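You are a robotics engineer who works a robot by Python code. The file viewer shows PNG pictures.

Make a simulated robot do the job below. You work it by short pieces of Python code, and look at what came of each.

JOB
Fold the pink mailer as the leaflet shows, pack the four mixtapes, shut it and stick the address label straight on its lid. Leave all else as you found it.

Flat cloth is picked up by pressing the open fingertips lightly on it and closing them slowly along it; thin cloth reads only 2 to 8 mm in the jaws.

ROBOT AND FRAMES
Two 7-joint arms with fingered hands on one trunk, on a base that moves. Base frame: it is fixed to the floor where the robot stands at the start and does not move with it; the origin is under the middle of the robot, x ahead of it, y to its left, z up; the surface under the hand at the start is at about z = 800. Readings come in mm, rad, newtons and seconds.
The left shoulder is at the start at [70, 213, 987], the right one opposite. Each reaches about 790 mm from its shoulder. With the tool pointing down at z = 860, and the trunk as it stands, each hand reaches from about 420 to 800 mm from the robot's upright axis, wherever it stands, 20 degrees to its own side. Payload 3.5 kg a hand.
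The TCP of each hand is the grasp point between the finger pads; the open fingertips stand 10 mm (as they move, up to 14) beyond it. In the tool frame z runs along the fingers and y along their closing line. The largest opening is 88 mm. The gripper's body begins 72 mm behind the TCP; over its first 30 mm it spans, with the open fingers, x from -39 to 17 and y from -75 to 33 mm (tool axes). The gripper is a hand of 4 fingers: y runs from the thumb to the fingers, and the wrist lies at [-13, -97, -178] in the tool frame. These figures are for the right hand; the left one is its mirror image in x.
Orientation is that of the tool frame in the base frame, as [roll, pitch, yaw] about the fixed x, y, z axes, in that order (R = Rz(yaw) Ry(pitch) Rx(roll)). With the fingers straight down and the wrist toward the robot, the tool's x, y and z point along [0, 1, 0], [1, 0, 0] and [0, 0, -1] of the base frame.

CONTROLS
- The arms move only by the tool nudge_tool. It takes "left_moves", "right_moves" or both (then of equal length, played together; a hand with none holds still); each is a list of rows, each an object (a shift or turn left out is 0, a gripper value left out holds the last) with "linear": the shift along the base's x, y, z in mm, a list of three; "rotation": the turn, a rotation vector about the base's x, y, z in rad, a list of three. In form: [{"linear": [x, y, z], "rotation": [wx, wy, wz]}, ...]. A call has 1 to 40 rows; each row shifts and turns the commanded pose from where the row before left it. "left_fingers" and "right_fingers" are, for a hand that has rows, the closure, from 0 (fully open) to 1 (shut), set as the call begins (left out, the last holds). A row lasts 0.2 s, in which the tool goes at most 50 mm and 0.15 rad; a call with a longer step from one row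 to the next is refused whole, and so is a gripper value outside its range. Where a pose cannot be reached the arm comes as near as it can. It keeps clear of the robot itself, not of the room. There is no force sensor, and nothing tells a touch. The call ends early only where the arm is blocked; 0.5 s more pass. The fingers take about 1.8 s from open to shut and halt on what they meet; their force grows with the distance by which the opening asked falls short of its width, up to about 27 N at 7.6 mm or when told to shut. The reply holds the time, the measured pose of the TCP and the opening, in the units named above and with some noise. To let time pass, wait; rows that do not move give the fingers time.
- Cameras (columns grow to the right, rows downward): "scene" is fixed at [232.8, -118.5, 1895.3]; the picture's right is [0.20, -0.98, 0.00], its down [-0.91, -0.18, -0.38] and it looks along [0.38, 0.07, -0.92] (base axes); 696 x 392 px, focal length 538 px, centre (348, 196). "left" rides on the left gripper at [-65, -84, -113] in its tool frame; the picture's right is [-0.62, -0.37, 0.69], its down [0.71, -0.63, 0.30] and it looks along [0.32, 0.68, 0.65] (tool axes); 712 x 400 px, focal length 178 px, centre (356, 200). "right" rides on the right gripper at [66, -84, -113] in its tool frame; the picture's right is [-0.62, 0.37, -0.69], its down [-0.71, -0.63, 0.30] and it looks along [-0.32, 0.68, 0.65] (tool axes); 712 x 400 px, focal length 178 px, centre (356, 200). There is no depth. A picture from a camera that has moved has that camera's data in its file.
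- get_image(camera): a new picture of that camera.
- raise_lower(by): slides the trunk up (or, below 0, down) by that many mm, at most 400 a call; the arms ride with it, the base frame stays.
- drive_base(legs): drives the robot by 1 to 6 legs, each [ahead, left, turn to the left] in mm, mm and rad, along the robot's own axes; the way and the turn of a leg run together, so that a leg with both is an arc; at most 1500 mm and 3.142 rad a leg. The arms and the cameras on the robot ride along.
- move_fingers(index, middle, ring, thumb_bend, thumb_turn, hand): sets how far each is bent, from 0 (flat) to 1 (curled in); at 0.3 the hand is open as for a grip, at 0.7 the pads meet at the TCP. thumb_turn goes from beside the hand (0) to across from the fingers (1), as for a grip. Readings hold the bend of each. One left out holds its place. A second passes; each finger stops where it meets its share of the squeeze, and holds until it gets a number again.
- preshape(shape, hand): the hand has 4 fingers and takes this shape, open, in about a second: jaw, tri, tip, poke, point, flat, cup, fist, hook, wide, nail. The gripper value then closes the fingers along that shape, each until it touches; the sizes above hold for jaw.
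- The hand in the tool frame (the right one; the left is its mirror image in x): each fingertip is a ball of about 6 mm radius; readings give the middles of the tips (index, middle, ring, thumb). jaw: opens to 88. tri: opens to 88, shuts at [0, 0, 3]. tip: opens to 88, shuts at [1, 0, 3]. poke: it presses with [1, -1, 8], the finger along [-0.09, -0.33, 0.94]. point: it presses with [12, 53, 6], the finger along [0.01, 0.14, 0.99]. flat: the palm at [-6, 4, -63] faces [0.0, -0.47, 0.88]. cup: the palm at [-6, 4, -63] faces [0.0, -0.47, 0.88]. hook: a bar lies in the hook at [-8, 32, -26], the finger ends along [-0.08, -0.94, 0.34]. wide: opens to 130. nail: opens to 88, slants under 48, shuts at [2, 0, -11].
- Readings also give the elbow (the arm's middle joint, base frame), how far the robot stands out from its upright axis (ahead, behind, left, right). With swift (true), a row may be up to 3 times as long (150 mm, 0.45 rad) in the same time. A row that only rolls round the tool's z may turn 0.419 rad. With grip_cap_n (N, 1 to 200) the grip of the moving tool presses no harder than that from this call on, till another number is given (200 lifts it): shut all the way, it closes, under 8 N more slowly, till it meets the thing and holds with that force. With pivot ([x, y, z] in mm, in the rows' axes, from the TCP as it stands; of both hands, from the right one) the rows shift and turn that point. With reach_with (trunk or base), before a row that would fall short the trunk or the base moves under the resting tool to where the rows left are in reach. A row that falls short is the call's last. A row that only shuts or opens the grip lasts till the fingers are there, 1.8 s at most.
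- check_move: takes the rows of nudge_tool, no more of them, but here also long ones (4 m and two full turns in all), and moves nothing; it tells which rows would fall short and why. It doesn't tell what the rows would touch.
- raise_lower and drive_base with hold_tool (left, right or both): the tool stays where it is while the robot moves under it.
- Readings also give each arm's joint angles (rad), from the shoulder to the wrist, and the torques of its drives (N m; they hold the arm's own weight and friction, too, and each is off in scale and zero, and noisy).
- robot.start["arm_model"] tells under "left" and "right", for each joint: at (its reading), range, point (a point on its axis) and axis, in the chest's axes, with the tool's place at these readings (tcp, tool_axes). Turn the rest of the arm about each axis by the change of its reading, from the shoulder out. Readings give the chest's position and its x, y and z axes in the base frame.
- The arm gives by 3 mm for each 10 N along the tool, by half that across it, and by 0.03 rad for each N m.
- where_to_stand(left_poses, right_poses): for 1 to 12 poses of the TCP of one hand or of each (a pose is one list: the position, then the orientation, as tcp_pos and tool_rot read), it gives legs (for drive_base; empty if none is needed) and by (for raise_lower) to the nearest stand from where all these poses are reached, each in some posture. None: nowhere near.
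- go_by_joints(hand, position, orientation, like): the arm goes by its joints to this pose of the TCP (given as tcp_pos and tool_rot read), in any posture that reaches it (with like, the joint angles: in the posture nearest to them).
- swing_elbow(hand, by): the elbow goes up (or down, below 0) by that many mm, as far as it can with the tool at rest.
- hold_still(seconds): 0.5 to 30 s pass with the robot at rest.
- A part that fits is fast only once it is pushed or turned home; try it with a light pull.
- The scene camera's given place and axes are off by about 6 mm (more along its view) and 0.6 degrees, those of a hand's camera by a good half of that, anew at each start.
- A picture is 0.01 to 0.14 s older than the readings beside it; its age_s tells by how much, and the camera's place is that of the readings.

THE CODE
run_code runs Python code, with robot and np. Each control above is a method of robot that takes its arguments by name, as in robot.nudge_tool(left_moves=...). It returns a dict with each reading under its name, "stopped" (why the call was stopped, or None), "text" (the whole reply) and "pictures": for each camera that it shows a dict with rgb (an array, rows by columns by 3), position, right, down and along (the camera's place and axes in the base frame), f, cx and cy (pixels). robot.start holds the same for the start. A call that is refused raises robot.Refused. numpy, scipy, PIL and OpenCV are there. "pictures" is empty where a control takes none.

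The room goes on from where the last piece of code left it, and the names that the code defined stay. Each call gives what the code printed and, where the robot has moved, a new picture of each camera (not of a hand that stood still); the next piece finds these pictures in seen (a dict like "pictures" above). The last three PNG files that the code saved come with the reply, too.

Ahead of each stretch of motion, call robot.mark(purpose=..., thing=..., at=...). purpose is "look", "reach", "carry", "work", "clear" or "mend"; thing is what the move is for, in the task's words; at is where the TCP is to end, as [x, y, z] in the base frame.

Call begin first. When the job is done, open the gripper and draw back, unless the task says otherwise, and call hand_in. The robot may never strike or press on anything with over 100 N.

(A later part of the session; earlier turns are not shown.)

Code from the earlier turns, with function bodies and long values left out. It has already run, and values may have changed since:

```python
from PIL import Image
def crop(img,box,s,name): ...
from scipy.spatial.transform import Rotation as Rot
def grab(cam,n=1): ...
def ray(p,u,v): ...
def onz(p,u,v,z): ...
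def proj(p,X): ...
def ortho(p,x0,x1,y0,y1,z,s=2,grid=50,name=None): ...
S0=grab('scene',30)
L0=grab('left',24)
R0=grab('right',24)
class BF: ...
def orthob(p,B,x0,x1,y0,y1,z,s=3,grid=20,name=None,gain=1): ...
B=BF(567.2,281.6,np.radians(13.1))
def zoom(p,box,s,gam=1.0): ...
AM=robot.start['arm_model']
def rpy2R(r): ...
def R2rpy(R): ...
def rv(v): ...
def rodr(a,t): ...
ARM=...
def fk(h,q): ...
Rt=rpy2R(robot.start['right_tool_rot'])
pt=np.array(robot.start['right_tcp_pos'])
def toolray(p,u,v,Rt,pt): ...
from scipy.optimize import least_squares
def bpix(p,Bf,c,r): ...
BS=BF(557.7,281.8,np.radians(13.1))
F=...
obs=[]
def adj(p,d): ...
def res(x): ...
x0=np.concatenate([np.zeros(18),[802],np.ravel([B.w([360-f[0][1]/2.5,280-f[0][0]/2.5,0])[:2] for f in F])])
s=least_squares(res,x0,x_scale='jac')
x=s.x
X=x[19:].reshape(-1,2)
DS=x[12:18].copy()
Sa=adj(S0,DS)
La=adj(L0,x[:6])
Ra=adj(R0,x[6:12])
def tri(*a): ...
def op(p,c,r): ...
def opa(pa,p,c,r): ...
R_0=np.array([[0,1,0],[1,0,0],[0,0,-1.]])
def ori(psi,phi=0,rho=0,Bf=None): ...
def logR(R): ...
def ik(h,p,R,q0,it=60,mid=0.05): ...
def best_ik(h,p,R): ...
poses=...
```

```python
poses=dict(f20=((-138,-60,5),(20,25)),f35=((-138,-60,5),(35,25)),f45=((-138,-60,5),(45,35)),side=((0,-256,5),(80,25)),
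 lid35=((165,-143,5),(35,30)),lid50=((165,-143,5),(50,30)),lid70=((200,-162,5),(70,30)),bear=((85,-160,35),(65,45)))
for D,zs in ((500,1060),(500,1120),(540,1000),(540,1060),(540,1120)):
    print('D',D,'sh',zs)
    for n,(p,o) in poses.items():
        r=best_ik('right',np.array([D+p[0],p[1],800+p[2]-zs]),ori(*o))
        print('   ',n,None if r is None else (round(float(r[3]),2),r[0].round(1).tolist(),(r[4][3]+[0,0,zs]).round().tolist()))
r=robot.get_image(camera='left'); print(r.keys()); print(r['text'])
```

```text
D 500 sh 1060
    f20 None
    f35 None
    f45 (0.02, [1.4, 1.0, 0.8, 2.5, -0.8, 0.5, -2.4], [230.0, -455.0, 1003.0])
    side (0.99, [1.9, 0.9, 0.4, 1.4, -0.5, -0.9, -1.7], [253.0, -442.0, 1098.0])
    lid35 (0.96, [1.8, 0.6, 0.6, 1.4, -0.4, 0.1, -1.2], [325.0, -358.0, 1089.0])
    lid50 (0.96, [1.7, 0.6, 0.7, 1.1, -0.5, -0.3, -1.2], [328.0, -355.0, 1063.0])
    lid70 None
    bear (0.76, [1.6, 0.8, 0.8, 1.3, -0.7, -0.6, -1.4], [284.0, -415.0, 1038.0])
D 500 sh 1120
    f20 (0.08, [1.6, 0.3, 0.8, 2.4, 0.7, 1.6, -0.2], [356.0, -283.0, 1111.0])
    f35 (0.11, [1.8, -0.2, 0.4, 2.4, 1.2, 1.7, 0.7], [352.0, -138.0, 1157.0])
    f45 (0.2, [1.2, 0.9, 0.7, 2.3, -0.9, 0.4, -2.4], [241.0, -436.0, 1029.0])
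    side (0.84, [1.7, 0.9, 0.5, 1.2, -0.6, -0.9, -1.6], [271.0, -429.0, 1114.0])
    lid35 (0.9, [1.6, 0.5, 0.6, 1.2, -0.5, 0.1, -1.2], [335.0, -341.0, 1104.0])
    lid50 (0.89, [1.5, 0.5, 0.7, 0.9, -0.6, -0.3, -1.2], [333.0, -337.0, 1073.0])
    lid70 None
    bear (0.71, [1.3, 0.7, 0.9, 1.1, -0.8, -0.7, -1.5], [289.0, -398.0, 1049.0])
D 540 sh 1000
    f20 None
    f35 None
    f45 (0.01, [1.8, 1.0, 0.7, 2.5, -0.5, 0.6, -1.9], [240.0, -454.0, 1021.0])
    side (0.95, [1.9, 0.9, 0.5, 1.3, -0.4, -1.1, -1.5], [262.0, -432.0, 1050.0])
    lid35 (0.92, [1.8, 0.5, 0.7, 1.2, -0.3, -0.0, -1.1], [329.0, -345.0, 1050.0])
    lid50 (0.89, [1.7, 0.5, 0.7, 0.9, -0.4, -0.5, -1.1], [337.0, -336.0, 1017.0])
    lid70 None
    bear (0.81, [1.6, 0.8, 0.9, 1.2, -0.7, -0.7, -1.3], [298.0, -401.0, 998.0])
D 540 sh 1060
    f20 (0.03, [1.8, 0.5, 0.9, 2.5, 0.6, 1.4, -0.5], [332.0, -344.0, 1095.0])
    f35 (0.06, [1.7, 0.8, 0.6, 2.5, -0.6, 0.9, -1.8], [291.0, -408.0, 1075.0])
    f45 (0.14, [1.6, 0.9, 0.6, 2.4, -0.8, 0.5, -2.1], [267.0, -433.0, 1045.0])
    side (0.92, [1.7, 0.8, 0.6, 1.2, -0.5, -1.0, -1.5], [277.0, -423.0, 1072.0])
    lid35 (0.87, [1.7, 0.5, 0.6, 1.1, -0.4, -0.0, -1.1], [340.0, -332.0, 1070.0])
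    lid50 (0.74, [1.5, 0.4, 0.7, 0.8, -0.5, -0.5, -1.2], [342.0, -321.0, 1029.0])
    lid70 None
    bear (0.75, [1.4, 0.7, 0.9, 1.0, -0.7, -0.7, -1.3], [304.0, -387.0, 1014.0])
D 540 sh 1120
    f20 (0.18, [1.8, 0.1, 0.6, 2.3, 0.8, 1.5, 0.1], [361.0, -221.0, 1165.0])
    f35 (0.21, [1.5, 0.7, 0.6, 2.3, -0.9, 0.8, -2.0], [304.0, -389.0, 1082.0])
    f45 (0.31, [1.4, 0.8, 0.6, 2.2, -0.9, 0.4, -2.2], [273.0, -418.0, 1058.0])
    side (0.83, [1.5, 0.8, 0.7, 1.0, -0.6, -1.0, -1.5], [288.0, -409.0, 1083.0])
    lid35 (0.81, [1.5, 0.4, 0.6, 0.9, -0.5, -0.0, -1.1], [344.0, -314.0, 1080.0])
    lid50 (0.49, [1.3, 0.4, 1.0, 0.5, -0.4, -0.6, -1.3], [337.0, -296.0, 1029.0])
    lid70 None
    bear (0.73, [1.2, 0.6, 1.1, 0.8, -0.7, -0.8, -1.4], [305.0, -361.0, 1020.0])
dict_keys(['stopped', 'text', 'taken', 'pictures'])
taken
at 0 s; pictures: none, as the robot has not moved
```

```python
ST={}; CMD={}
HN=('left','right')
def upd(r):
    global ST
    ST=r
    if r.get('stopped'): print('STOPPED:',r['stopped'])
    return r
def meas(h): return np.array(ST[h+'_tcp_pos'],float),rpy2R(ST[h+'_tool_rot'])
def sync(*hs):
    for h in hs or HN: CMD[h]=meas(h)
def tips(h):
    p,R=meas(h); return p+np.array(ST[h+'_fingertips'])@R.T
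def rep(*hs):
    for h in hs or HN:
        p,R=meas(h); pc,Rc=CMD[h]
        print(h,'tcp',B.l(p).round(1),'err',((p-pc)@B.R).round(1),'rot',(logR(R@Rc.T)@B.R).round(3),'gap',ST[h+'_finger_gap'],'bend',ST[h+'_bend'])
        print('   tips',B.l(tips(h)).round(1).tolist(),'\n   tool',ST[h+'_fingertips'],'\n   q',ST[h+'_joint angles'],'tq',ST[h+'_joint torques'])
robot.mark(purpose='reach',thing='pink mailer',at=[570,330,1170])
upd(robot.raise_lower(by=125))
upd(robot.drive_base(legs=[[28,81,0.227]]))
sync(); print(ST['text'])
```

```text
t: 3.9
left_tcp_pos: [428.8, 460.0, 1173.5]
left_tool_rot: [-3.139, 0.002, 1.79]
left_finger_gap: 87.6
left_shape: jaw
left_bend: [0.3, 0.3, 0.3, 0.3, 0.97]
left_fingertips: [[-4.7, 50.1, 1.9], [8.6, 50.0, 3.4], [22.8, 49.9, 0.5], [0.3, -50.0, 0.5]]
left_joint angles: [2.967, 0.677, 0.646, 1.756, 1.079, -0.48, -0.641]
left_joint torques: [6.44, -8.78, 2.73, -3.26, -0.51, 0.53, 0.03]
left_elbow: [67.4, 485.4, 1347.4]
right_tcp_pos: [530.7, 83.7, 1224.7]
right_tool_rot: [-3.14, 0.002, 1.791]
right_finger_gap: 87.6
right_shape: jaw
right_bend: [0.3, 0.3, 0.3, 0.3, 0.97]
right_fingertips: [[5.1, 49.7, 1.4], [-9.0, 49.7, 2.6], [-23.7, 50.5, 0.2], [-0.3, -50.6, 0.4]]
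right_joint angles: [2.913, 0.185, 0.733, 1.524, 0.916, -0.71, -0.286]
right_joint torques: [8.65, 1.36, 1.59, -5.67, -0.23, 0.42, -0.06]
right_elbow: [227.6, -126.3, 1394.3]
trunk travel left (down, up): [-675.0, 165.0]
robot x, y, heading: [18.4, 83.7, 0.214]
stands out: [564.0, 265.0, 463.0, 319.0]
chest position: [20.1, 82.7, 1111.8]
chest axes: [[0.9757, 0.2189, -0.002], [-0.2189, 0.9757, -0.0004], [0.0019, 0.0008, 1.0]]
at 4 s; pictures: scene, right, left
```

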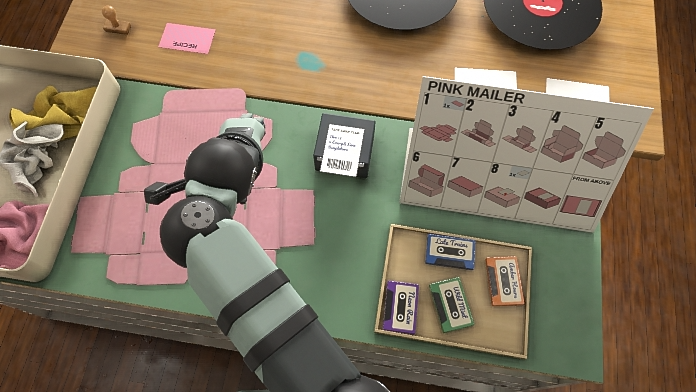

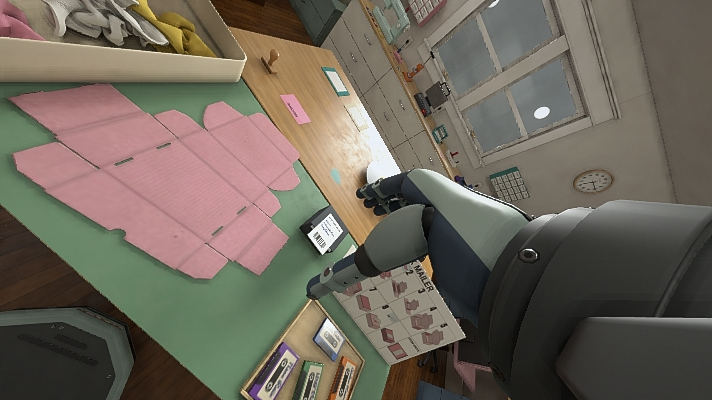

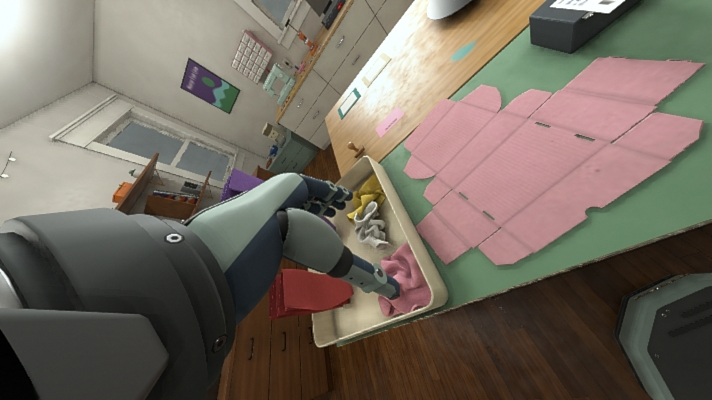

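```python
S1=adj(grab('scene',16),DS); L1=grab('left',12); R1=grab('right',12)
print('rim corner',tri((S1,103,62),(R1,244,57),(L1,366,156)))
for z in (880,900,920): print(z,onz(S1,48,210,z).round(),onz(R1,100,54,z).round(),onz(L1,420,260,z).round())
from scipy.spatial.transform import Slerp
from scipy.interpolate import PchipInterpolator
def plan(paths,v=45,w=0.13,ease=True,nmin=1):
    """paths: {hand:[(p,R),...]} same length; smooth path from CMD through the poses"""
    hs=list(paths); K=len(paths[hs[0]])
    W={h:[CMD[h]]+[(np.array(p,float),R) for p,R in paths[h]] for h in hs}
    vs=np.broadcast_to(v,(K,))
    d=[max(1e-3,max(max(np.linalg.norm(W[h][i+1][0]-W[h][i][0])/vs[i],np.linalg.norm(logR(W[h][i+1][1]@W[h][i][1].T))/w) for h in hs)) for i in range(K)]
    T=np.r_[0,np.cumsum(d)]; n=max(nmin,int(np.ceil(T[-1]*(1.12 if ease else 1)-1e-6)))
    while True:
        u=np.arange(n+1)/n
        if ease and n>=4:
            wt=np.ones(n); wt[0]=wt[-1]=0.55; u=np.r_[0,np.cumsum(wt)]/wt.sum()
        t=np.clip(u*T[-1],0,T[-1]); out={}; ok=True
        for h in hs:
            Pp=PchipInterpolator(T,np.array([a[0] for a in W[h]]))(t)
            Rr=Slerp(T,Rot.from_matrix([a[1] for a in W[h]]))(t)
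            dl=np.diff(Pp,axis=0); dr=(Rr[1:]*Rr[:-1].inv()).as_rotvec()
            if np.linalg.norm(dl,axis=1).max()>49.5 or np.linalg.norm(dr,axis=1).max()>0.148: ok=False
            out[h]=[{'linear':a.tolist(),'rotation':b.tolist()} for a,b in zip(dl,dr)]
        if ok: return out,{h:W[h][-1] for h in hs}
        n+=1
def move(left=None,right=None,v=45,w=0.13,lf=None,rf=None,cap=None,check=False,ease=True,nmin=1,**kw):
    paths={h:p for h,p in (('left',left),('right',right)) if p is not None}
    rows,end=plan(paths,v,w,ease,nmin); n=len(next(iter(rows.values())))
    if check:
        r=robot.check_move(**{h+'_moves':rows[h][:40] for h in rows}); print(n,'rows;',r['text']); return r
    for i in range(0,n,40):
        a={h+'_moves':rows[h][i:i+40] for h in rows}
        if lf is not None: a['left_fingers']=lf
        if rf is not None: a['right_fingers']=rf
        if cap is not None: a['grip_cap_n']=cap
        r=upd(robot.nudge_tool(**a,**kw))
        if r.get('stopped'):
            print(r['text']); sync(*rows); return r
    CMD.update(end); return r
def PB(p,psi,phi=0,rho=0,off=(0,0,0),Bf=None):
    """pose whose tool-frame point off lies at box-frame point p"""
    Bf=Bf or B; R=ori(psi,phi,rho,Bf); return Bf.w(p)-R@np.array(off,float),R
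B=BF(566.8,282.0,np.radians(13.1))
B2=BF(550,205,np.radians(13.1))
Lpre=PB((0,55,35),-70,0); Rpre=PB((-165,-55,45),25,15,Bf=B2)
move(left=[Lpre],right=[Rpre],check=True)
```

```text
rim corner (array([860.3, 567.2, 888. ]), [5.1, 4.4, 4.1])
880 [507. 553. 880.] [566. 542. 880.] [463. 542. 880.]
900 [501. 539. 900.] [560. 524. 900.] [458. 534. 900.]
920 [496. 526. 920.] [555. 506. 920.] [453. 526. 920.]
11 rows; every row is in reach
left fingertips at the last pose, as now bent (base frame): [[575.0, 292.0, 834.0], [588.0, 298.0, 833.0], [599.0, 306.0, 836.0], [525.0, 377.0, 835.0]]
right fingertips at the last pose, as now bent (base frame): [[436.0, 147.0, 856.0], [445.0, 136.0, 855.0], [453.0, 125.0, 858.0], [363.0, 83.0, 831.0]]
at 4 s; pictures: scene
```

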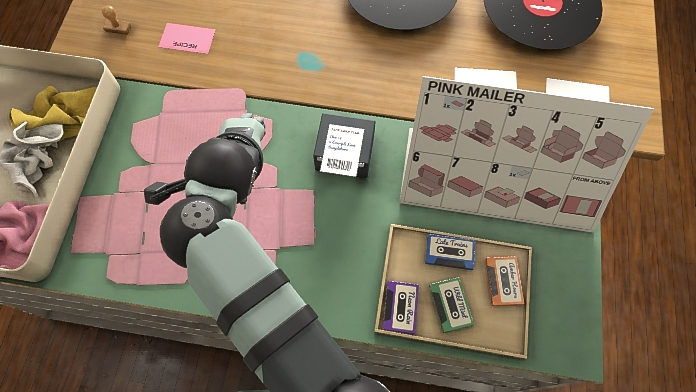

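```python
robot.mark(purpose='reach',thing='pink mailer: base and front wall',at=Lpre[0].tolist())
upd(robot.preshape(shape='nail',hand='right'))
print(ST['right_fingertips'],ST['right_bend'])
Lpre=PB((0,55,22),-70,0)
move(left=[Lpre],right=[Rpre],lf=0.97,rf=0.65)
rep()
L2=grab('left',8);R2=grab('right',8)
a=zoom(R2,(290,150,440,310),6,0.6); b=zoom(L2,(270,150,420,310),6,0.6)
Image.fromarray(np.hstack([np.array(a),np.array(b)])).save('f.png')
```

```text
[[0.0, 48.1, 2.2], [-7.4, -3.1, -36.0], [-21.2, -7.5, -41.8], [-0.3, -50.6, 0.4]] [0.31, 0.9, 0.92, 0.33, 0.97]
left tcp [-15.9  77.8  76.9] err [-15.9  22.8  54.9] rot [-0.001 -0.005  0.182] gap 20.4 bend [0.63, 0.62, 0.62, 0.58, 1.0]
   tips [[-12.5, 63.4, 73.4], [-0.2, 69.2, 74.9], [11.9, 76.3, 76.7], [-24.9, 93.5, 73.4]] 
   tool [[-4.4, 14.1, 3.5], [9.1, 15.4, 2.1], [23.2, 15.4, 0.3], [0.1, -18.1, 3.5]] 
   q [2.025, 0.644, 0.773, 1.581, 0.36, -0.36, -1.466] tq [12.08, -3.54, 3.86, -2.03, -0.87, 0.06, 0.07]
right tcp [-173.8 -137.7  117.3] err [ 25.  -11.5  72.3] rot [-0.007  0.051 -0.09 ] gap 30.6 bend [0.66, 0.93, 0.95, 0.47, 1.0]
   tips [[-157.0, -131.4, 132.5], [-181.9, -150.1, 155.9], [-181.0, -162.6, 160.6], [-196.8, -144.5, 123.5]] 
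   tool [[0.4, 20.8, -11.1], [-8.4, -3.4, -40.3], [-20.5, -5.7, -45.8], [1.5, -22.1, -11.1]] 
   q [2.26, 0.382, 0.962, 2.524, 0.944, 0.717, 0.087] tq [9.41, 0.53, 3.41, -1.92, -0.01, 0.4, -0.06]
at 8 s; pictures: scene, right, left, f.png
```

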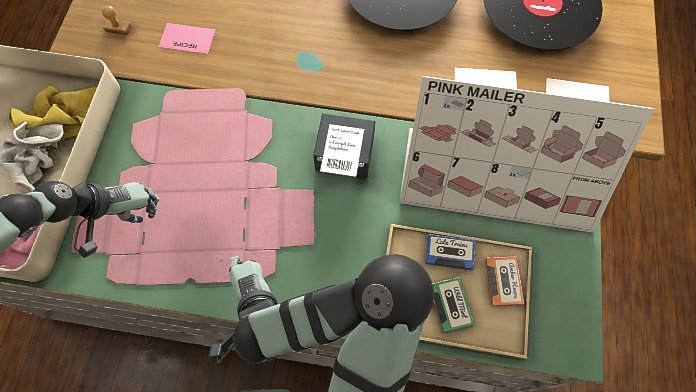

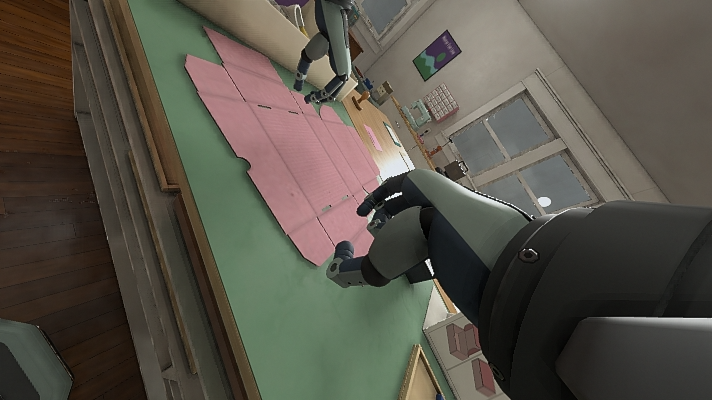

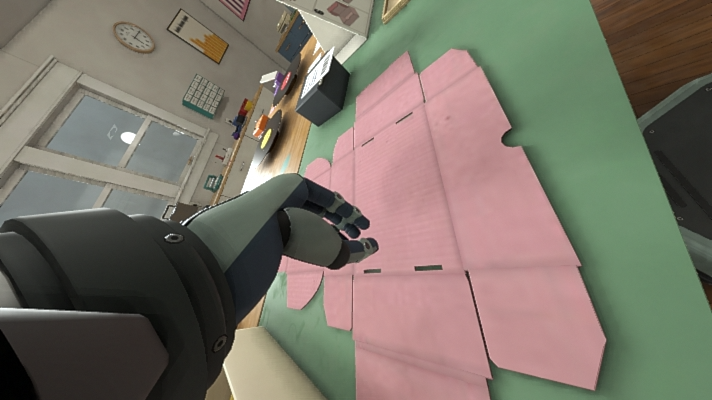

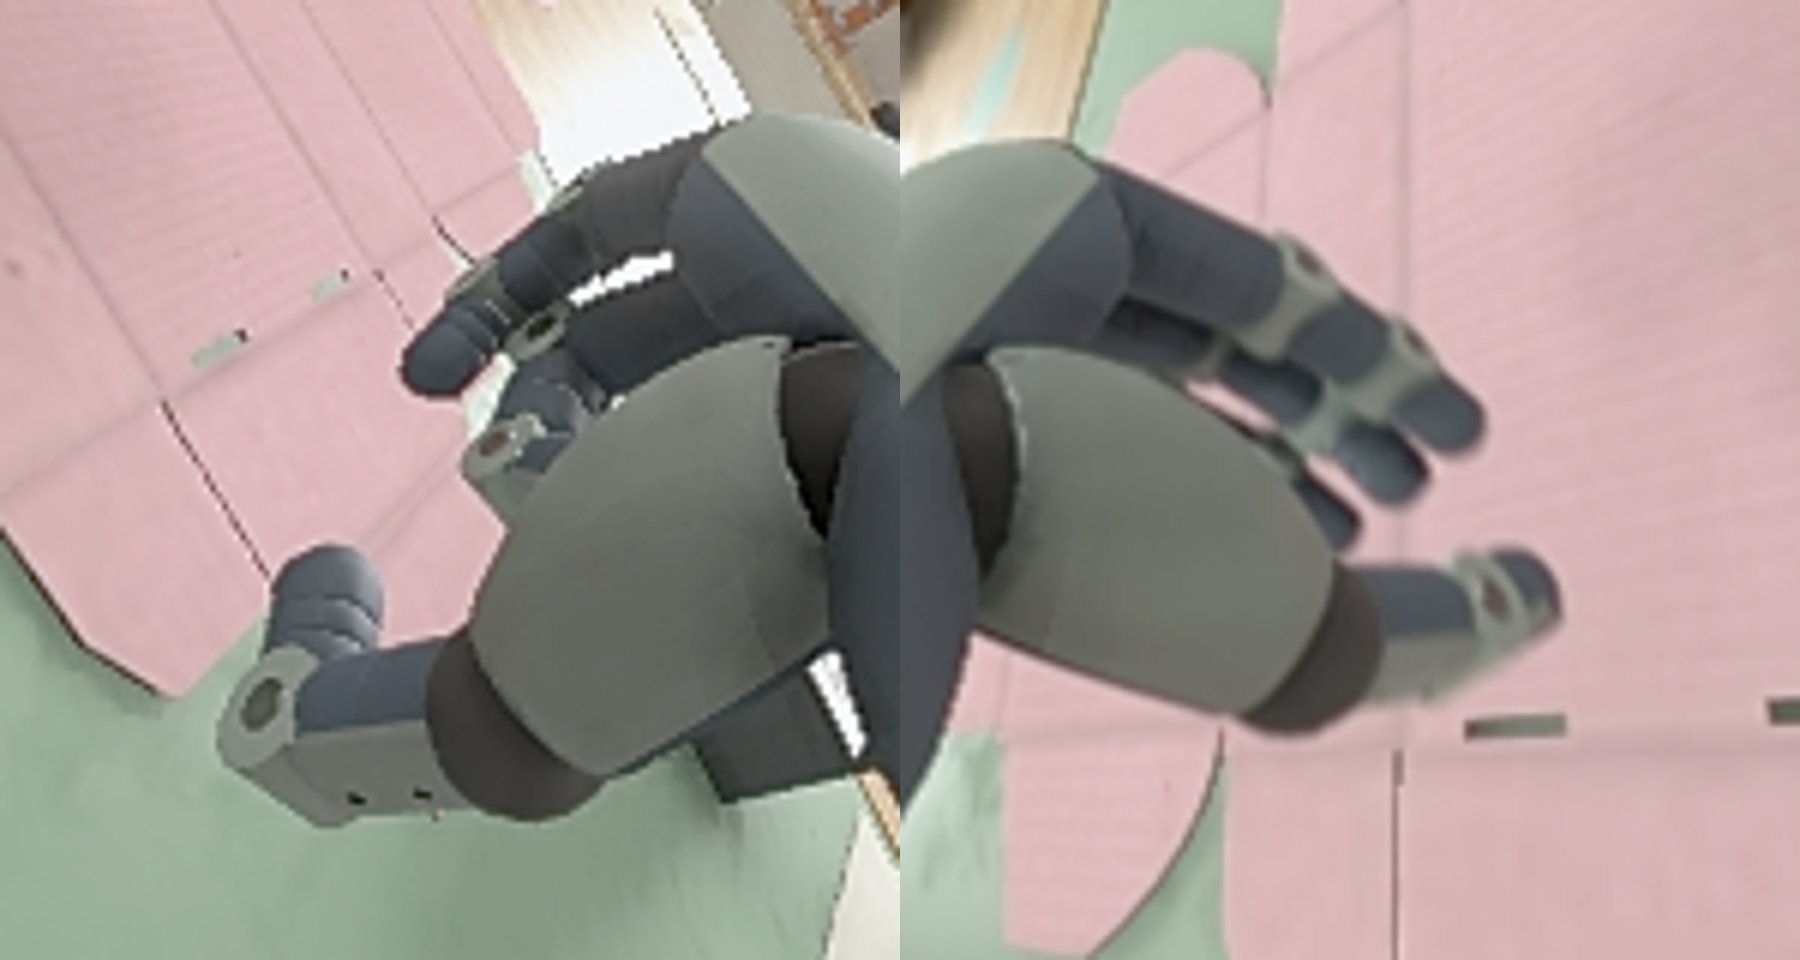

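```python
print(ST['text'])
pt,Rt=meas('right')
def f2(c,r): return 290+c/6,150+r/6
for n,(c,r) in dict(tIP=(262,703),ttip=(328,598),tMCP=(520,740),itip=(445,355),idip=(480,270),ipip=(580,185),mdip=(497,445),mpip=(542,328)).items():
    o,d=toolray(R2,*f2(c,r),Rt,pt)
    print(n,[ (o+d*(x-o[0])/d[0]).round().tolist() for x in (-5,0,5,10,15)])
pt,Rt=meas('left')
for n,(c,r) in dict(tIP=(1497,600),tMCP=(1330,650),itip=(1442,412),idip=(1412,340),ipip=(1308,262)).items():
    o,d=toolray(L2,270+(c-900)/6,150+r/6,Rt,pt)
    print('L',n,[ (o+d*(x-o[0])/d[0]).round().tolist() for x in (0,-5,-10,-15)])
zoom(R2,(280,0,380,120),9,0.6).save('f.png')
```

```text
t: 7.3
left_tcp_pos: [533.7, 354.2, 876.9]
left_tool_rot: [3.139, -0.004, 0.76]
left_finger_gap: 20.4
left_shape: jaw
left_bend: [0.63, 0.62, 0.62, 0.58, 1.0]
left_fingertips: [[-4.4, 14.1, 3.5], [9.1, 15.4, 2.1], [23.2, 15.4, 0.3], [0.1, -18.1, 3.5]]
left_joint angles: [2.025, 0.644, 0.773, 1.581, 0.36, -0.36, -1.466]
left_joint torques: [12.08, -3.54, 3.86, -2.03, -0.87, 0.06, 0.07]
left_elbow: [231.2, 512.8, 1201.1]
right_tcp_pos: [428.7, 108.5, 917.3]
right_tool_rot: [2.93, -0.013, 2.145]
right_finger_gap: 30.6
right_shape: nail
right_bend: [0.66, 0.93, 0.95, 0.47, 1.0]
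right_fingertips: [[0.4, 20.8, -11.1], [-8.4, -3.4, -40.3], [-20.5, -5.7, -45.8], [1.5, -22.1, -11.1]]
right_joint angles: [2.26, 0.382, 0.962, 2.524, 0.944, 0.717, 0.087]
right_joint torques: [9.41, 0.53, 3.41, -1.92, -0.01, 0.4, -0.06]
right_elbow: [375.1, -148.4, 1281.4]
right hand out of reach, approached as far as the arm can: row 9 (row 9: joint 4 at its end (1 is at the shoulder); short by 20.0 mm and 0.035 rad)
left joints allow a turn about the tool's z of: [1.745, -2.618]
right joints allow a turn about the tool's z of: [0.0, 0.0]
trunk travel left (down, up): [-675.0, 165.0]
robot x, y, heading: [18.4, 83.5, 0.214]
stands out: [611.0, 265.0, 453.0, 376.0]
chest position: [20.4, 83.1, 1111.5]
chest axes: [[0.9758, 0.2189, -0.0024], [-0.2189, 0.9758, -0.0008], [0.0021, 0.0013, 1.0]]
tIP [[-5.0, -31.0, 1.0], [0.0, -35.0, -7.0], [5.0, -39.0, -15.0], [10.0, -43.0, -24.0], [15.0, -46.0, -32.0]]
ttip [[-5.0, -15.0, -1.0], [0.0, -20.0, -10.0], [5.0, -25.0, -18.0], [10.0, -30.0, -26.0], [15.0, -35.0, -34.0]]
tMCP [[-5.0, -38.0, -44.0], [0.0, -41.0, -49.0], [5.0, -44.0, -54.0], [10.0, -48.0, -59.0], [15.0, -51.0, -64.0]]
itip [[-5.0, 34.0, 0.0], [0.0, 26.0, -8.0], [5.0, 17.0, -16.0], [10.0, 9.0, -25.0], [15.0, 0.0, -33.0]]
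idip [[-5.0, 59.0, 3.0], [0.0, 49.0, -6.0], [5.0, 38.0, -14.0], [10.0, 28.0, -22.0], [15.0, 18.0, -31.0]]
ipip [[-5.0, 75.0, -15.0], [0.0, 64.0, -22.0], [5.0, 52.0, -29.0], [10.0, 41.0, -36.0], [15.0, 29.0, -44.0]]
mdip [[-5.0, 7.0, -23.0], [0.0, 0.0, -29.0], [5.0, -6.0, -36.0], [10.0, -13.0, -42.0], [15.0, -19.0, -49.0]]
mpip [[-5.0, 32.0, -22.0], [0.0, 23.0, -28.0], [5.0, 15.0, -35.0], [10.0, 7.0, -42.0], [15.0, -2.0, -48.0]]
L tIP [[0.0, -17.0, -2.0], [-5.0, -22.0, -11.0], [-10.0, -27.0, -19.0], [-15.0, -32.0, -27.0]]
L tMCP [[0.0, -28.0, -36.0], [-5.0, -33.0, -42.0], [-10.0, -37.0, -48.0], [-15.0, -41.0, -54.0]]
L itip [[0.0, 21.0, 9.0], [-5.0, 14.0, -0.0], [-10.0, 6.0, -10.0], [-15.0, -2.0, -19.0]]
L idip [[0.0, 40.0, 12.0], [-5.0, 31.0, 2.0], [-10.0, 22.0, -7.0], [-15.0, 12.0, -16.0]]
L ipip [[0.0, 52.0, -8.0], [-5.0, 42.0, -16.0], [-10.0, 32.0, -24.0], [-15.0, 22.0, -31.0]]
at 8 s; pictures: f.png
```

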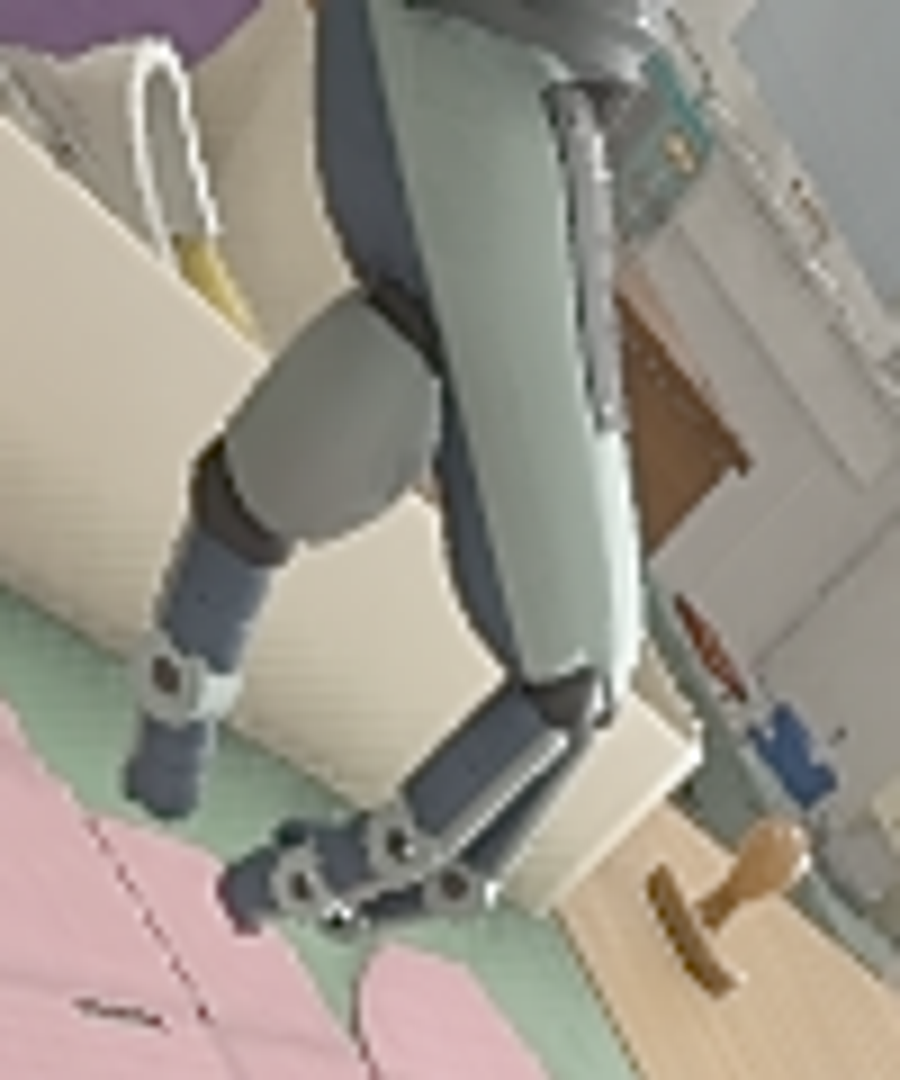

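```python
def move(left=None,right=None,v=45,w=0.13,lf=None,rf=None,cap=None,check=False,ease=True,nmin=1,**kw):
    paths={h:p for h,p in (('left',left),('right',right)) if p is not None}
    rows,end=plan(paths,v,w,ease,nmin); n=len(next(iter(rows.values())))
    if check:
        r=robot.check_move(**{h+'_moves':rows[h][:40] for h in rows}); print(n,'rows;',r['text'].split('\n')[0] if 'every row' in r['text'] else r['text']); return 'every row' in r['text']
    for i in range(0,n,40):
        a={h+'_moves':rows[h][i:i+40] for h in rows}
        if lf is not None: a['left_fingers']=lf
        if rf is not None: a['right_fingers']=rf
        if cap is not None: a['grip_cap_n']=cap
        r=upd(robot.nudge_tool(**a,**kw))
        extra=[l for l in r['text'].split('\n') if not any(l.startswith(k+':') for k in KEYS0) and 'joints allow a turn' not in l]
        if extra: print('NOTE',extra)
        if r.get('stopped') or any(('out of reach' in l or 'blocked' in l) for l in extra):
            sync(*rows); raise RuntimeError('move ended early')
    CMD.update(end); return r
KEYS0=list(robot.start.keys())
def chest():
    return np.array(ST['chest position']),np.array(ST['chest axes']).T
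def track(h,poses,n=6):
    """follow the poses with my own IK from the present joints; print margins"""
    c,C=chest(); q=np.array(ST[h+'_joint angles']); p0,R0_=CMD[h]
    for p,R in poses:
        mm=9
        for t in np.linspace(0,1,n+1)[1:]:
            pp=p0+(p-p0)*t; RR=rv(logR(R@R0_.T)*t)@R0_
            q,e,er,m,P_=ik(h,C.T@(pp-c),C.T@RR,q,it=14,mid=0.03); mm=min(mm,m if e<2 else -e)
        p0,R0_=p,R
        print('  ',h,'margin %.2f'%mm,q.round(2),'elbow',B.l(C@P_[3]+c).round(),'j5',B.l(C@P_[4]+c).round(),'wrist',B.l(C@P_[5]+c).round())
print(ST['chest axes'])
sync()
TH=np.array([1.5,-22.1,-11.1])
Lp=PB((0,55,9),-70,0); Rp=PB((-158,-50,24),25,8,off=TH,Bf=B2)
track('right',[Rp]); 
if move(left=[Lp],right=[Rp],check=True):
    robot.mark(purpose='reach',thing='pink mailer: base and front wall',at=Lp[0].tolist())
    move(left=[PB((0,55,22),-70,0),Lp],right=[PB((-160,-52,36),25,8,off=TH,Bf=B2),Rp],v=[22,6],lf=0.97)
    rep()
```

```text
[[0.9758, 0.2189, -0.0024], [-0.2189, 0.9758, -0.0008], [0.0021, 0.0013, 1.0]]
   right margin 0.04 [ 1.88  0.36  0.88  2.29  0.68  0.89 -0.36] elbow [-236. -369.  381.] j5 [-261. -191.  248.] wrist [-274. -175.  179.]
3 rows; every row is in reach
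left tcp [ 1.6 55.1 12.7] err [1.6 0.1 3.7] rot [-0.004  0.004  0.   ] gap 2.9 bend [0.68, 0.69, 0.69, 0.69, 1.0]
   tips [[-0.7, 45.4, 10.2], [12.8, 50.6, 10.5], [25.6, 55.5, 12.0], [-2.5, 62.7, 9.6]] 
   tool [[-5.5, 8.3, 2.5], [9.0, 8.0, 2.2], [22.7, 7.8, 0.6], [-1.2, -8.6, 3.1]] 
   q [1.815, 0.485, 0.745, 1.311, 0.216, -0.511, -1.606] tq [8.18, -4.05, 1.13, -1.07, 0.1, 0.5, -0.06]
right tcp [-169.7 -113.5   20. ] err [ 0.2 -0.8  3.9] rot [-0.004  0.003  0.002] gap 30.6 bend [0.66, 0.93, 0.95, 0.47, 1.0]
   tips [[-152.6, -105.0, 33.8], [-174.2, -124.8, 59.5], [-171.8, -137.0, 64.7], [-191.6, -122.0, 28.0]] 
   tool [[0.4, 20.8, -11.1], [-8.4, -3.4, -40.3], [-20.5, -5.7, -45.8], [1.5, -22.1, -11.1]] 
   q [1.909, 0.347, 0.871, 2.304, 0.693, 0.876, -0.333] tq [12.2, 0.64, 4.37, -0.16, -0.38, 0.36, -0.06]
at 10 s; pictures: scene, right, left
```

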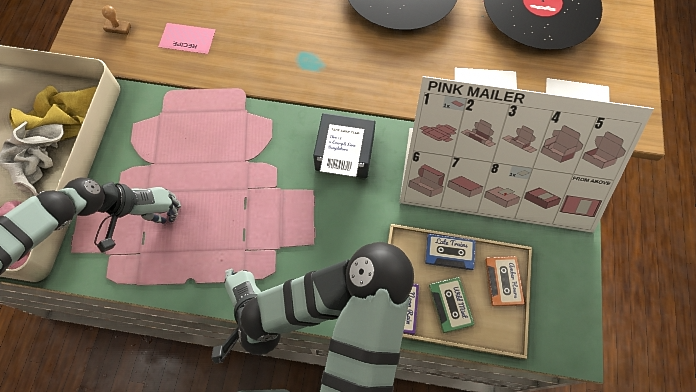

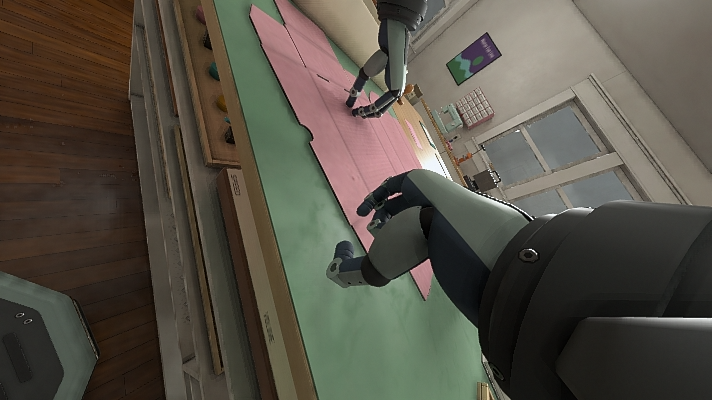

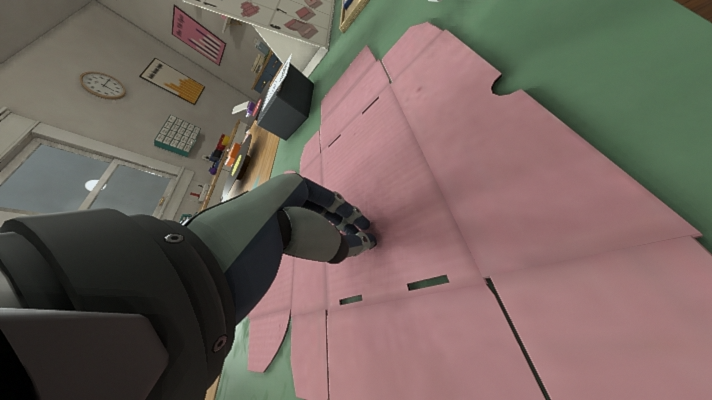

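```python
print(ST['text'])
L3=grab('left',10);R3=grab('right',10)
orthob(L3,B,-160,160,-280,280,1,2.5,name='o1.png',gain=1.8)
orthob(L2,B,-160,160,-280,280,1,2.5,name='o2.png',gain=1.8)
orthob(R2,B,-160,160,-280,280,1,2.5,name='o3.png',gain=1.8)
```

```text
t: 10.0
left_tcp_pos: [555.9, 336.0, 812.7]
left_tool_rot: [3.139, 0.005, 0.578]
left_finger_gap: 2.9
left_shape: jaw
left_bend: [0.68, 0.69, 0.69, 0.69, 1.0]
left_fingertips: [[-5.5, 8.3, 2.5], [9.0, 8.0, 2.2], [22.7, 7.8, 0.6], [-1.2, -8.6, 3.1]]
left_joint angles: [1.815, 0.485, 0.745, 1.311, 0.216, -0.511, -1.606]
left_joint torques: [8.18, -4.05, 1.13, -1.07, 0.1, 0.5, -0.06]
left_elbow: [272.7, 478.8, 1154.3]
right_tcp_pos: [427.2, 133.0, 820.0]
right_tool_rot: [3.006, 0.002, 2.238]
right_finger_gap: 30.6
right_shape: nail
right_bend: [0.66, 0.93, 0.95, 0.47, 1.0]
right_fingertips: [[0.4, 20.8, -11.1], [-8.4, -3.4, -40.3], [-20.5, -5.7, -45.8], [1.5, -22.1, -11.1]]
right_joint angles: [1.909, 0.347, 0.871, 2.304, 0.693, 0.876, -0.333]
right_joint torques: [12.2, 0.64, 4.37, -0.16, -0.38, 0.36, -0.06]
right_elbow: [421.6, -125.3, 1190.5]
left joints allow a turn about the tool's z of: [0.873, -2.618]
right joints allow a turn about the tool's z of: [0.0, 0.0]
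trunk travel left (down, up): [-675.0, 165.0]
robot x, y, heading: [18.3, 83.6, 0.216]
stands out: [625.0, 265.0, 411.0, 364.0]
chest position: [20.2, 80.5, 1112.3]
chest axes: [[0.9757, 0.219, -0.0014], [-0.219, 0.9757, -0.0004], [0.0012, 0.0007, 1.0]]
at 10 s; pictures: o1.png, o2.png, o3.png
```

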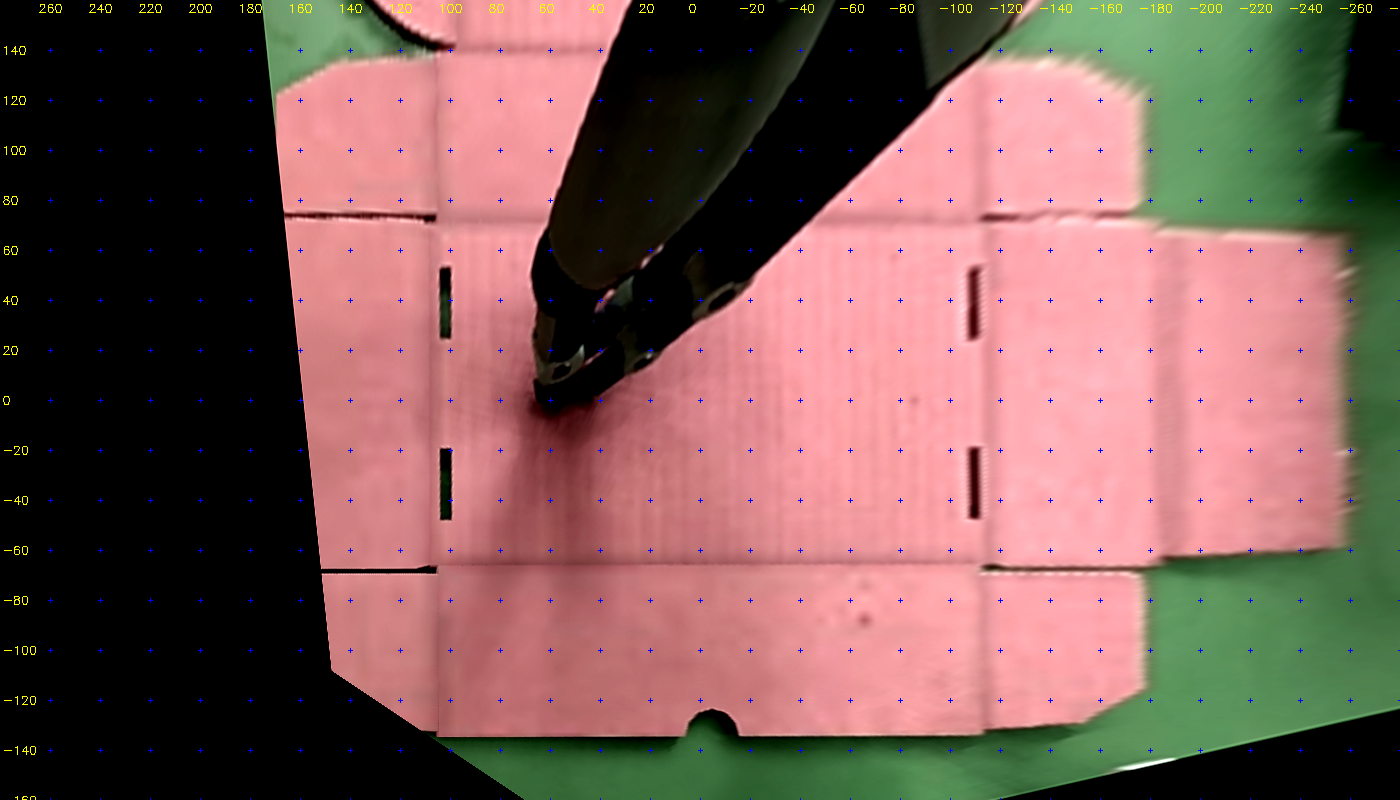

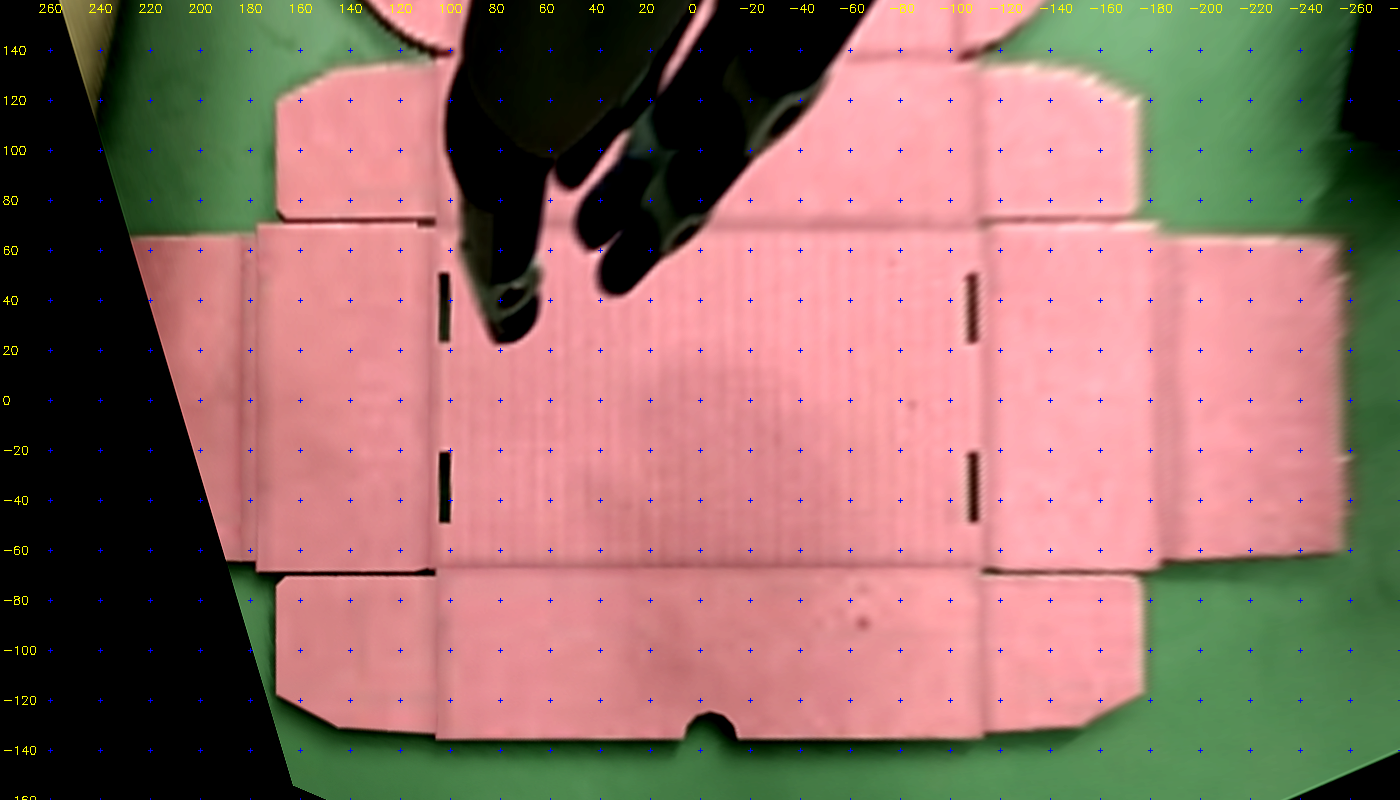

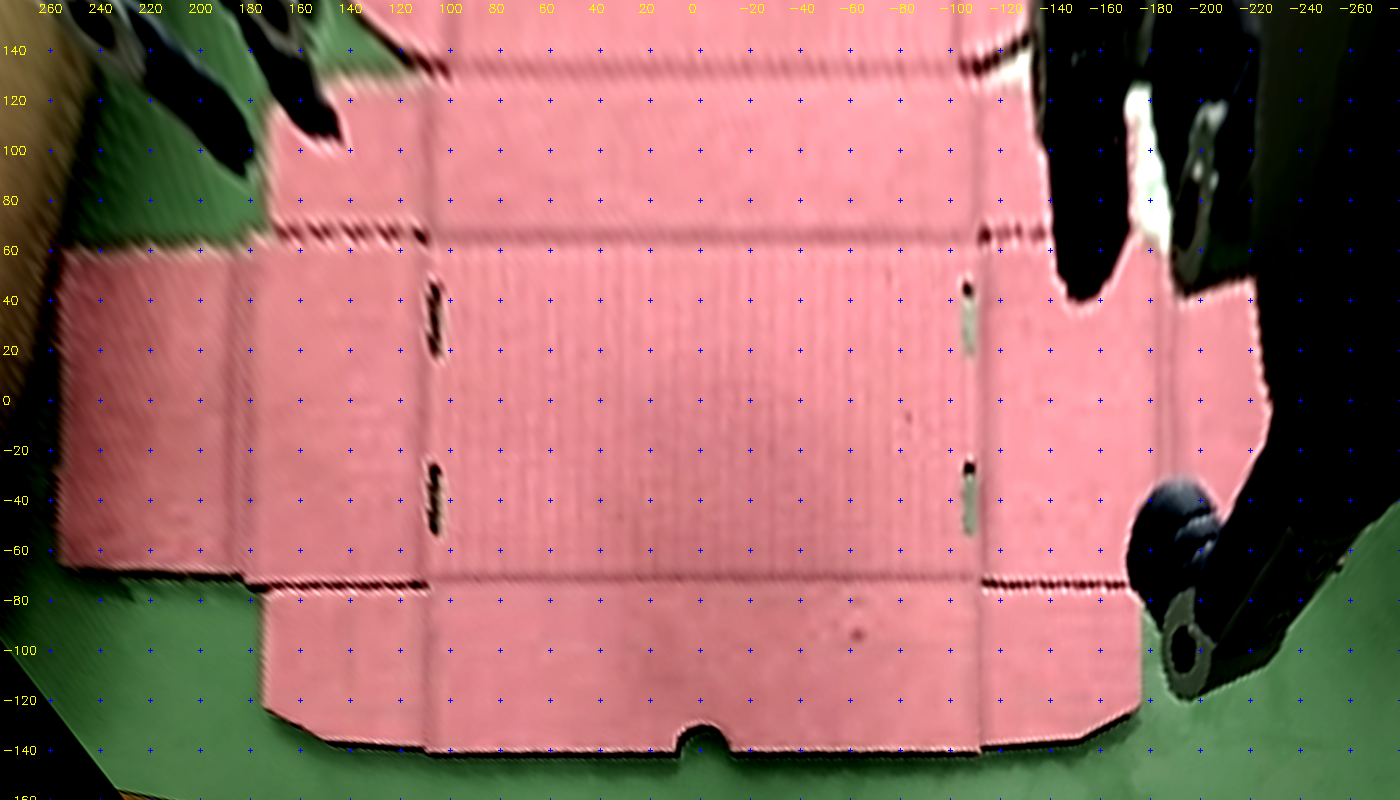

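```python
def adjc(p,d):
    C=np.array([p['right'],p['down'],p['along']],float).T
    return adj(p,np.r_[C@d[:3],C@d[3:6]])
G={0:((973,296),(972,307),(968,320)),1:((974,483),(972,486),(969,499)),2:((445,303),(444,307),(434,322)),3:((446,484),(444,487),(435,499)),4:((865,620),(863,623),(858,635)),
6:((1345,547),(1342,552),None),9:((984,735),(984,738),(980,752)),10:((437,737),(436,739),(425,752)),12:((1160,567),(1160,570),None),13:((1146,687),(1145,692),(1141,707))}
obs2=list(obs)
for i,g in G.items():
    for j,p in enumerate((L3,L2,R2)):
        if g[j]: obs2.append((i,3+j,proj(p,B.w([160-g[j][1]/2.5,280-g[j][0]/2.5,1]))))
views=[(L0,0),(R0,1),(S0,2),(L3,0),(L2,0),(R2,1)]
def res(x):
    cams=[adj(p,x[12:18]) if k==2 else adj(adjc(p,x[6*k:6*k+6]),x[19+6*j:25+6*j]) for j,(p,k) in enumerate(views)]
    z=x[18]; X=x[55:].reshape(-1,2)
    r=[(proj(cams[j],[*X[i],z])-uv)/0.3 for i,j,uv in obs2]
    pr=[x[0:3]/2,x[3:6]/0.0035,x[6:9]/2,x[9:12]/0.0035,x[12:15]/5,x[15:18]/0.008,[(z-802)/5],x[19:55]/np.tile([.4,.4,.4,.002,.002,.002],6)]
    return np.concatenate(r+pr)
x0=np.concatenate([np.zeros(18),[802],np.zeros(36),X.ravel()])
s=least_squares(res,x0,x_scale='jac'); x=s.x
cov=np.linalg.inv(s.jac.T@s.jac)
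print(x[:18].reshape(3,6).round(4),x[18],'+-',cov[18,18]**.5,np.std(s.fun[:2*len(obs2)])*.3)
print(x[19:55].reshape(6,6).round(3))
X2=x[55:].reshape(-1,2); print(B.l(np.c_[X2,np.full(len(X2),800)]).round(1))
DC={'left':x[0:6].copy(),'right':x[6:12].copy()}; DS=x[12:18].copy()
def G_(cam,n=6):
    p=grab(cam,n); return adj(p,DS) if cam=='scene' else adjc(p,DC[cam])
```

```text
[[ 2.2724e+00 -9.9230e-01 -3.3902e+00  4.0000e-03 -1.0000e-03 -3.0000e-04]
 [ 5.9110e-01  4.4110e-01  1.5623e+00 -6.0000e-04  4.8000e-03 -2.2000e-03]
 [ 2.8526e+00  3.8353e+00 -2.9800e-01 -5.7000e-03 -4.7000e-03 -3.8000e-03]] 802.1785446833328 +- 1.4422030620105992 0.21625177472039167
[[ 0.073 -0.132 -0.024 -0.001 -0.     0.001]
 [ 0.072  0.007 -0.071 -0.001 -0.     0.002]
 [-0.     0.    -0.    -0.     0.     0.   ]
 [-0.238 -0.201 -0.154 -0.001  0.001 -0.002]
 [ 0.079  0.368  0.217  0.    -0.002  0.   ]
 [-0.003 -0.067  0.033 -0.    -0.001 -0.002]]
[[  35.1 -109.8    0. ]
 [ -38.  -110.     0. ]
 [  34.1  102.4    0. ]
 [ -38.1  102.2    0. ]
 [ -93.   -65.5    0. ]
 [ 200.1   32.5    0. ]
 [ -64.5 -259.7    0. ]
 [  62.1 -259.8    0. ]
 [ 242.7 -165.7    0. ]
 [-139.2 -114.1    0. ]
 [-139.   106.     0. ]
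 [ 243.2  158.1    0. ]
 [ -71.7 -186.6    0. ]
 [-120.9 -178.5    0. ]]
at 10 s; pictures: none, as the robot has not moved
```

```python
B=BF(566.0,277.8,np.radians(13.1))
def JT(h,q=None):
    q=np.array(ST[h+'_joint angles']) if q is None else np.array(q); c,C=chest()
    pp,RR,P_,A=fk(h,q); return np.cross(A,pp-P_)/1000@C.T   # torque per N (base axes)
print((-JT('left')@[0,0,10]).round(2))
def gbasis(h,q):
    pp,RR,P_,A=fk(h,np.array(q)); g=np.array([0,0,9.81])
    pts=[(P_[2],2),(P_[3],3),(P_[4],4),(P_[5],5),(pp,7)]
    return np.array([[ (np.cross(A[j],X-P_[j])@g/1000 if j<k else 0) for X,k in pts] for j in range(7)])
D=[('left',[2.965,0.679,0.648,1.756,1.079,-0.478,-0.641],[6.59,-8.41,2.71,-3.23,-0.49,0.5,0.03]),('right',[2.911,0.185,0.737,1.525,0.918,-0.707,-0.286],[8.59,1.1,1.71,-5.57,-0.21,0.41,-0.03]),
('left',[2.025,0.644,0.773,1.581,0.36,-0.36,-1.466],[12.08,-3.54,3.86,-2.03,-0.87,0.06,0.07]),('right',[2.26,0.382,0.962,2.524,0.944,0.717,0.087],[9.41,0.53,3.41,-1.92,-0.01,0.4,-0.06]),('right',[1.909,0.347,0.871,2.304,0.693,0.876,-0.333],[12.2,0.64,4.37,-0.16,-0.38,0.36,-0.06])]
A_=np.vstack([gbasis(h,q) for h,q,t in D]); b_=np.concatenate([t for h,q,t in D])
MM=np.linalg.lstsq(A_,b_,rcond=None)[0]; print(MM,(A_@MM-b_).reshape(-1,7).round(2))
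def force(h):
    q=ST[h+'_joint angles']; r=np.array(ST[h+'_joint torques'])-gbasis(h,q)@MM
    w=np.array([1,1,1,1,3,3,3.]); F=np.linalg.lstsq(-JT(h)*w[:,None],r*w,rcond=None)[0]
    return (F@B.R).round(1),r.round(2)
print(force('left'),force('right'))
```

```text
[-5.09 -0.2  -3.08  1.23  1.24  0.13 -0.08]
[15.07979184 -1.85027103  1.2508644   0.15380898  0.59282445] [[-0.04  2.18  0.55 -0.77 -0.02 -0.08  0.01]
 [-1.08 -0.88 -0.27  0.64 -0.02  0.12  0.07]
 [ 1.6   1.22  0.56 -0.01  0.03 -0.05 -0.03]
 [ 0.55 -1.29 -0.55  0.41  0.01  0.37  0.12]
 [-0.22 -0.87 -0.88 -0.02  0.04  0.29  0.11]]
(array([-4.1,  5.3, 17.1]), array([-7.3 , -3.11, -2.74,  1.05,  0.89,  0.58, -0.1 ])) (array([ 1.5,  0.6, -1.9]), array([ 0.22,  0.87,  0.88,  0.02, -0.04, -0.29, -0.11]))
at 10 s; pictures: none, as the robot has not moved
```

```python
sync('right')
p,R=CMD['left']; tgt=p+np.array([-16,-72.8,0])
robot.mark(purpose='carry',thing='pink mailer (slide it clear of the basket)',at=tgt.tolist())
move(left=[(tgt,R)],v=16)
B=BF(550,205,np.radians(13.1))
rep(); print(force('left'))
S=G_('scene');L=G_('left');R_=G_('right')
orthob(S,B,-160,360,-280,280,2,2,name='o1.png',gain=1.8)
orthob(L,B,-160,160,-280,280,2,2.5,name='o2.png',gain=1.8)
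```

```text
left tcp [ 6.1 60.4 12.1] err [4.4 1.5 3.1] rot [-0.001 -0.002  0.007] gap 3.0 bend [0.7, 0.69, 0.69, 0.72, 1.0]
   tips [[3.4, 53.2, 9.1], [17.6, 57.2, 9.3], [30.1, 61.0, 11.6], [4.2, 65.1, 10.7]] 
   tool [[-5.1, 5.8, 3.0], [9.6, 7.0, 2.8], [22.7, 7.8, 0.6], [-0.2, -5.1, 1.4]] 
   q [1.838, 0.41, 0.787, 1.473, 0.234, -0.321, -1.496] tq [8.7, -3.84, 2.25, 0.08, -0.3, -0.62, 0.09]
right tcp [-134.6  -41.3   19.7] err [ 1.4  1.  -0.3] rot [-0.001  0.002 -0.   ] gap 30.6 bend [0.66, 0.93, 0.95, 0.47, 1.0]
   tips [[-117.4, -32.8, 33.5], [-138.9, -52.5, 59.2], [-136.5, -64.7, 64.4], [-156.4, -49.8, 27.8]] 
   tool [[0.4, 20.8, -11.1], [-8.4, -3.4, -40.3], [-20.5, -5.7, -45.8], [1.5, -22.1, -11.1]] 
   q [1.911, 0.346, 0.871, 2.307, 0.696, 0.876, -0.33] tq [12.07, -0.01, 4.34, 0.08, -0.26, 0.43, 0.0]
(array([ 0.9,  5.9, 12.7]), array([-6.52, -3.27, -1.87,  1.92,  0.55, -0.61,  0.05]))
at 12 s; pictures: scene, left, o1.png, o2.png
```

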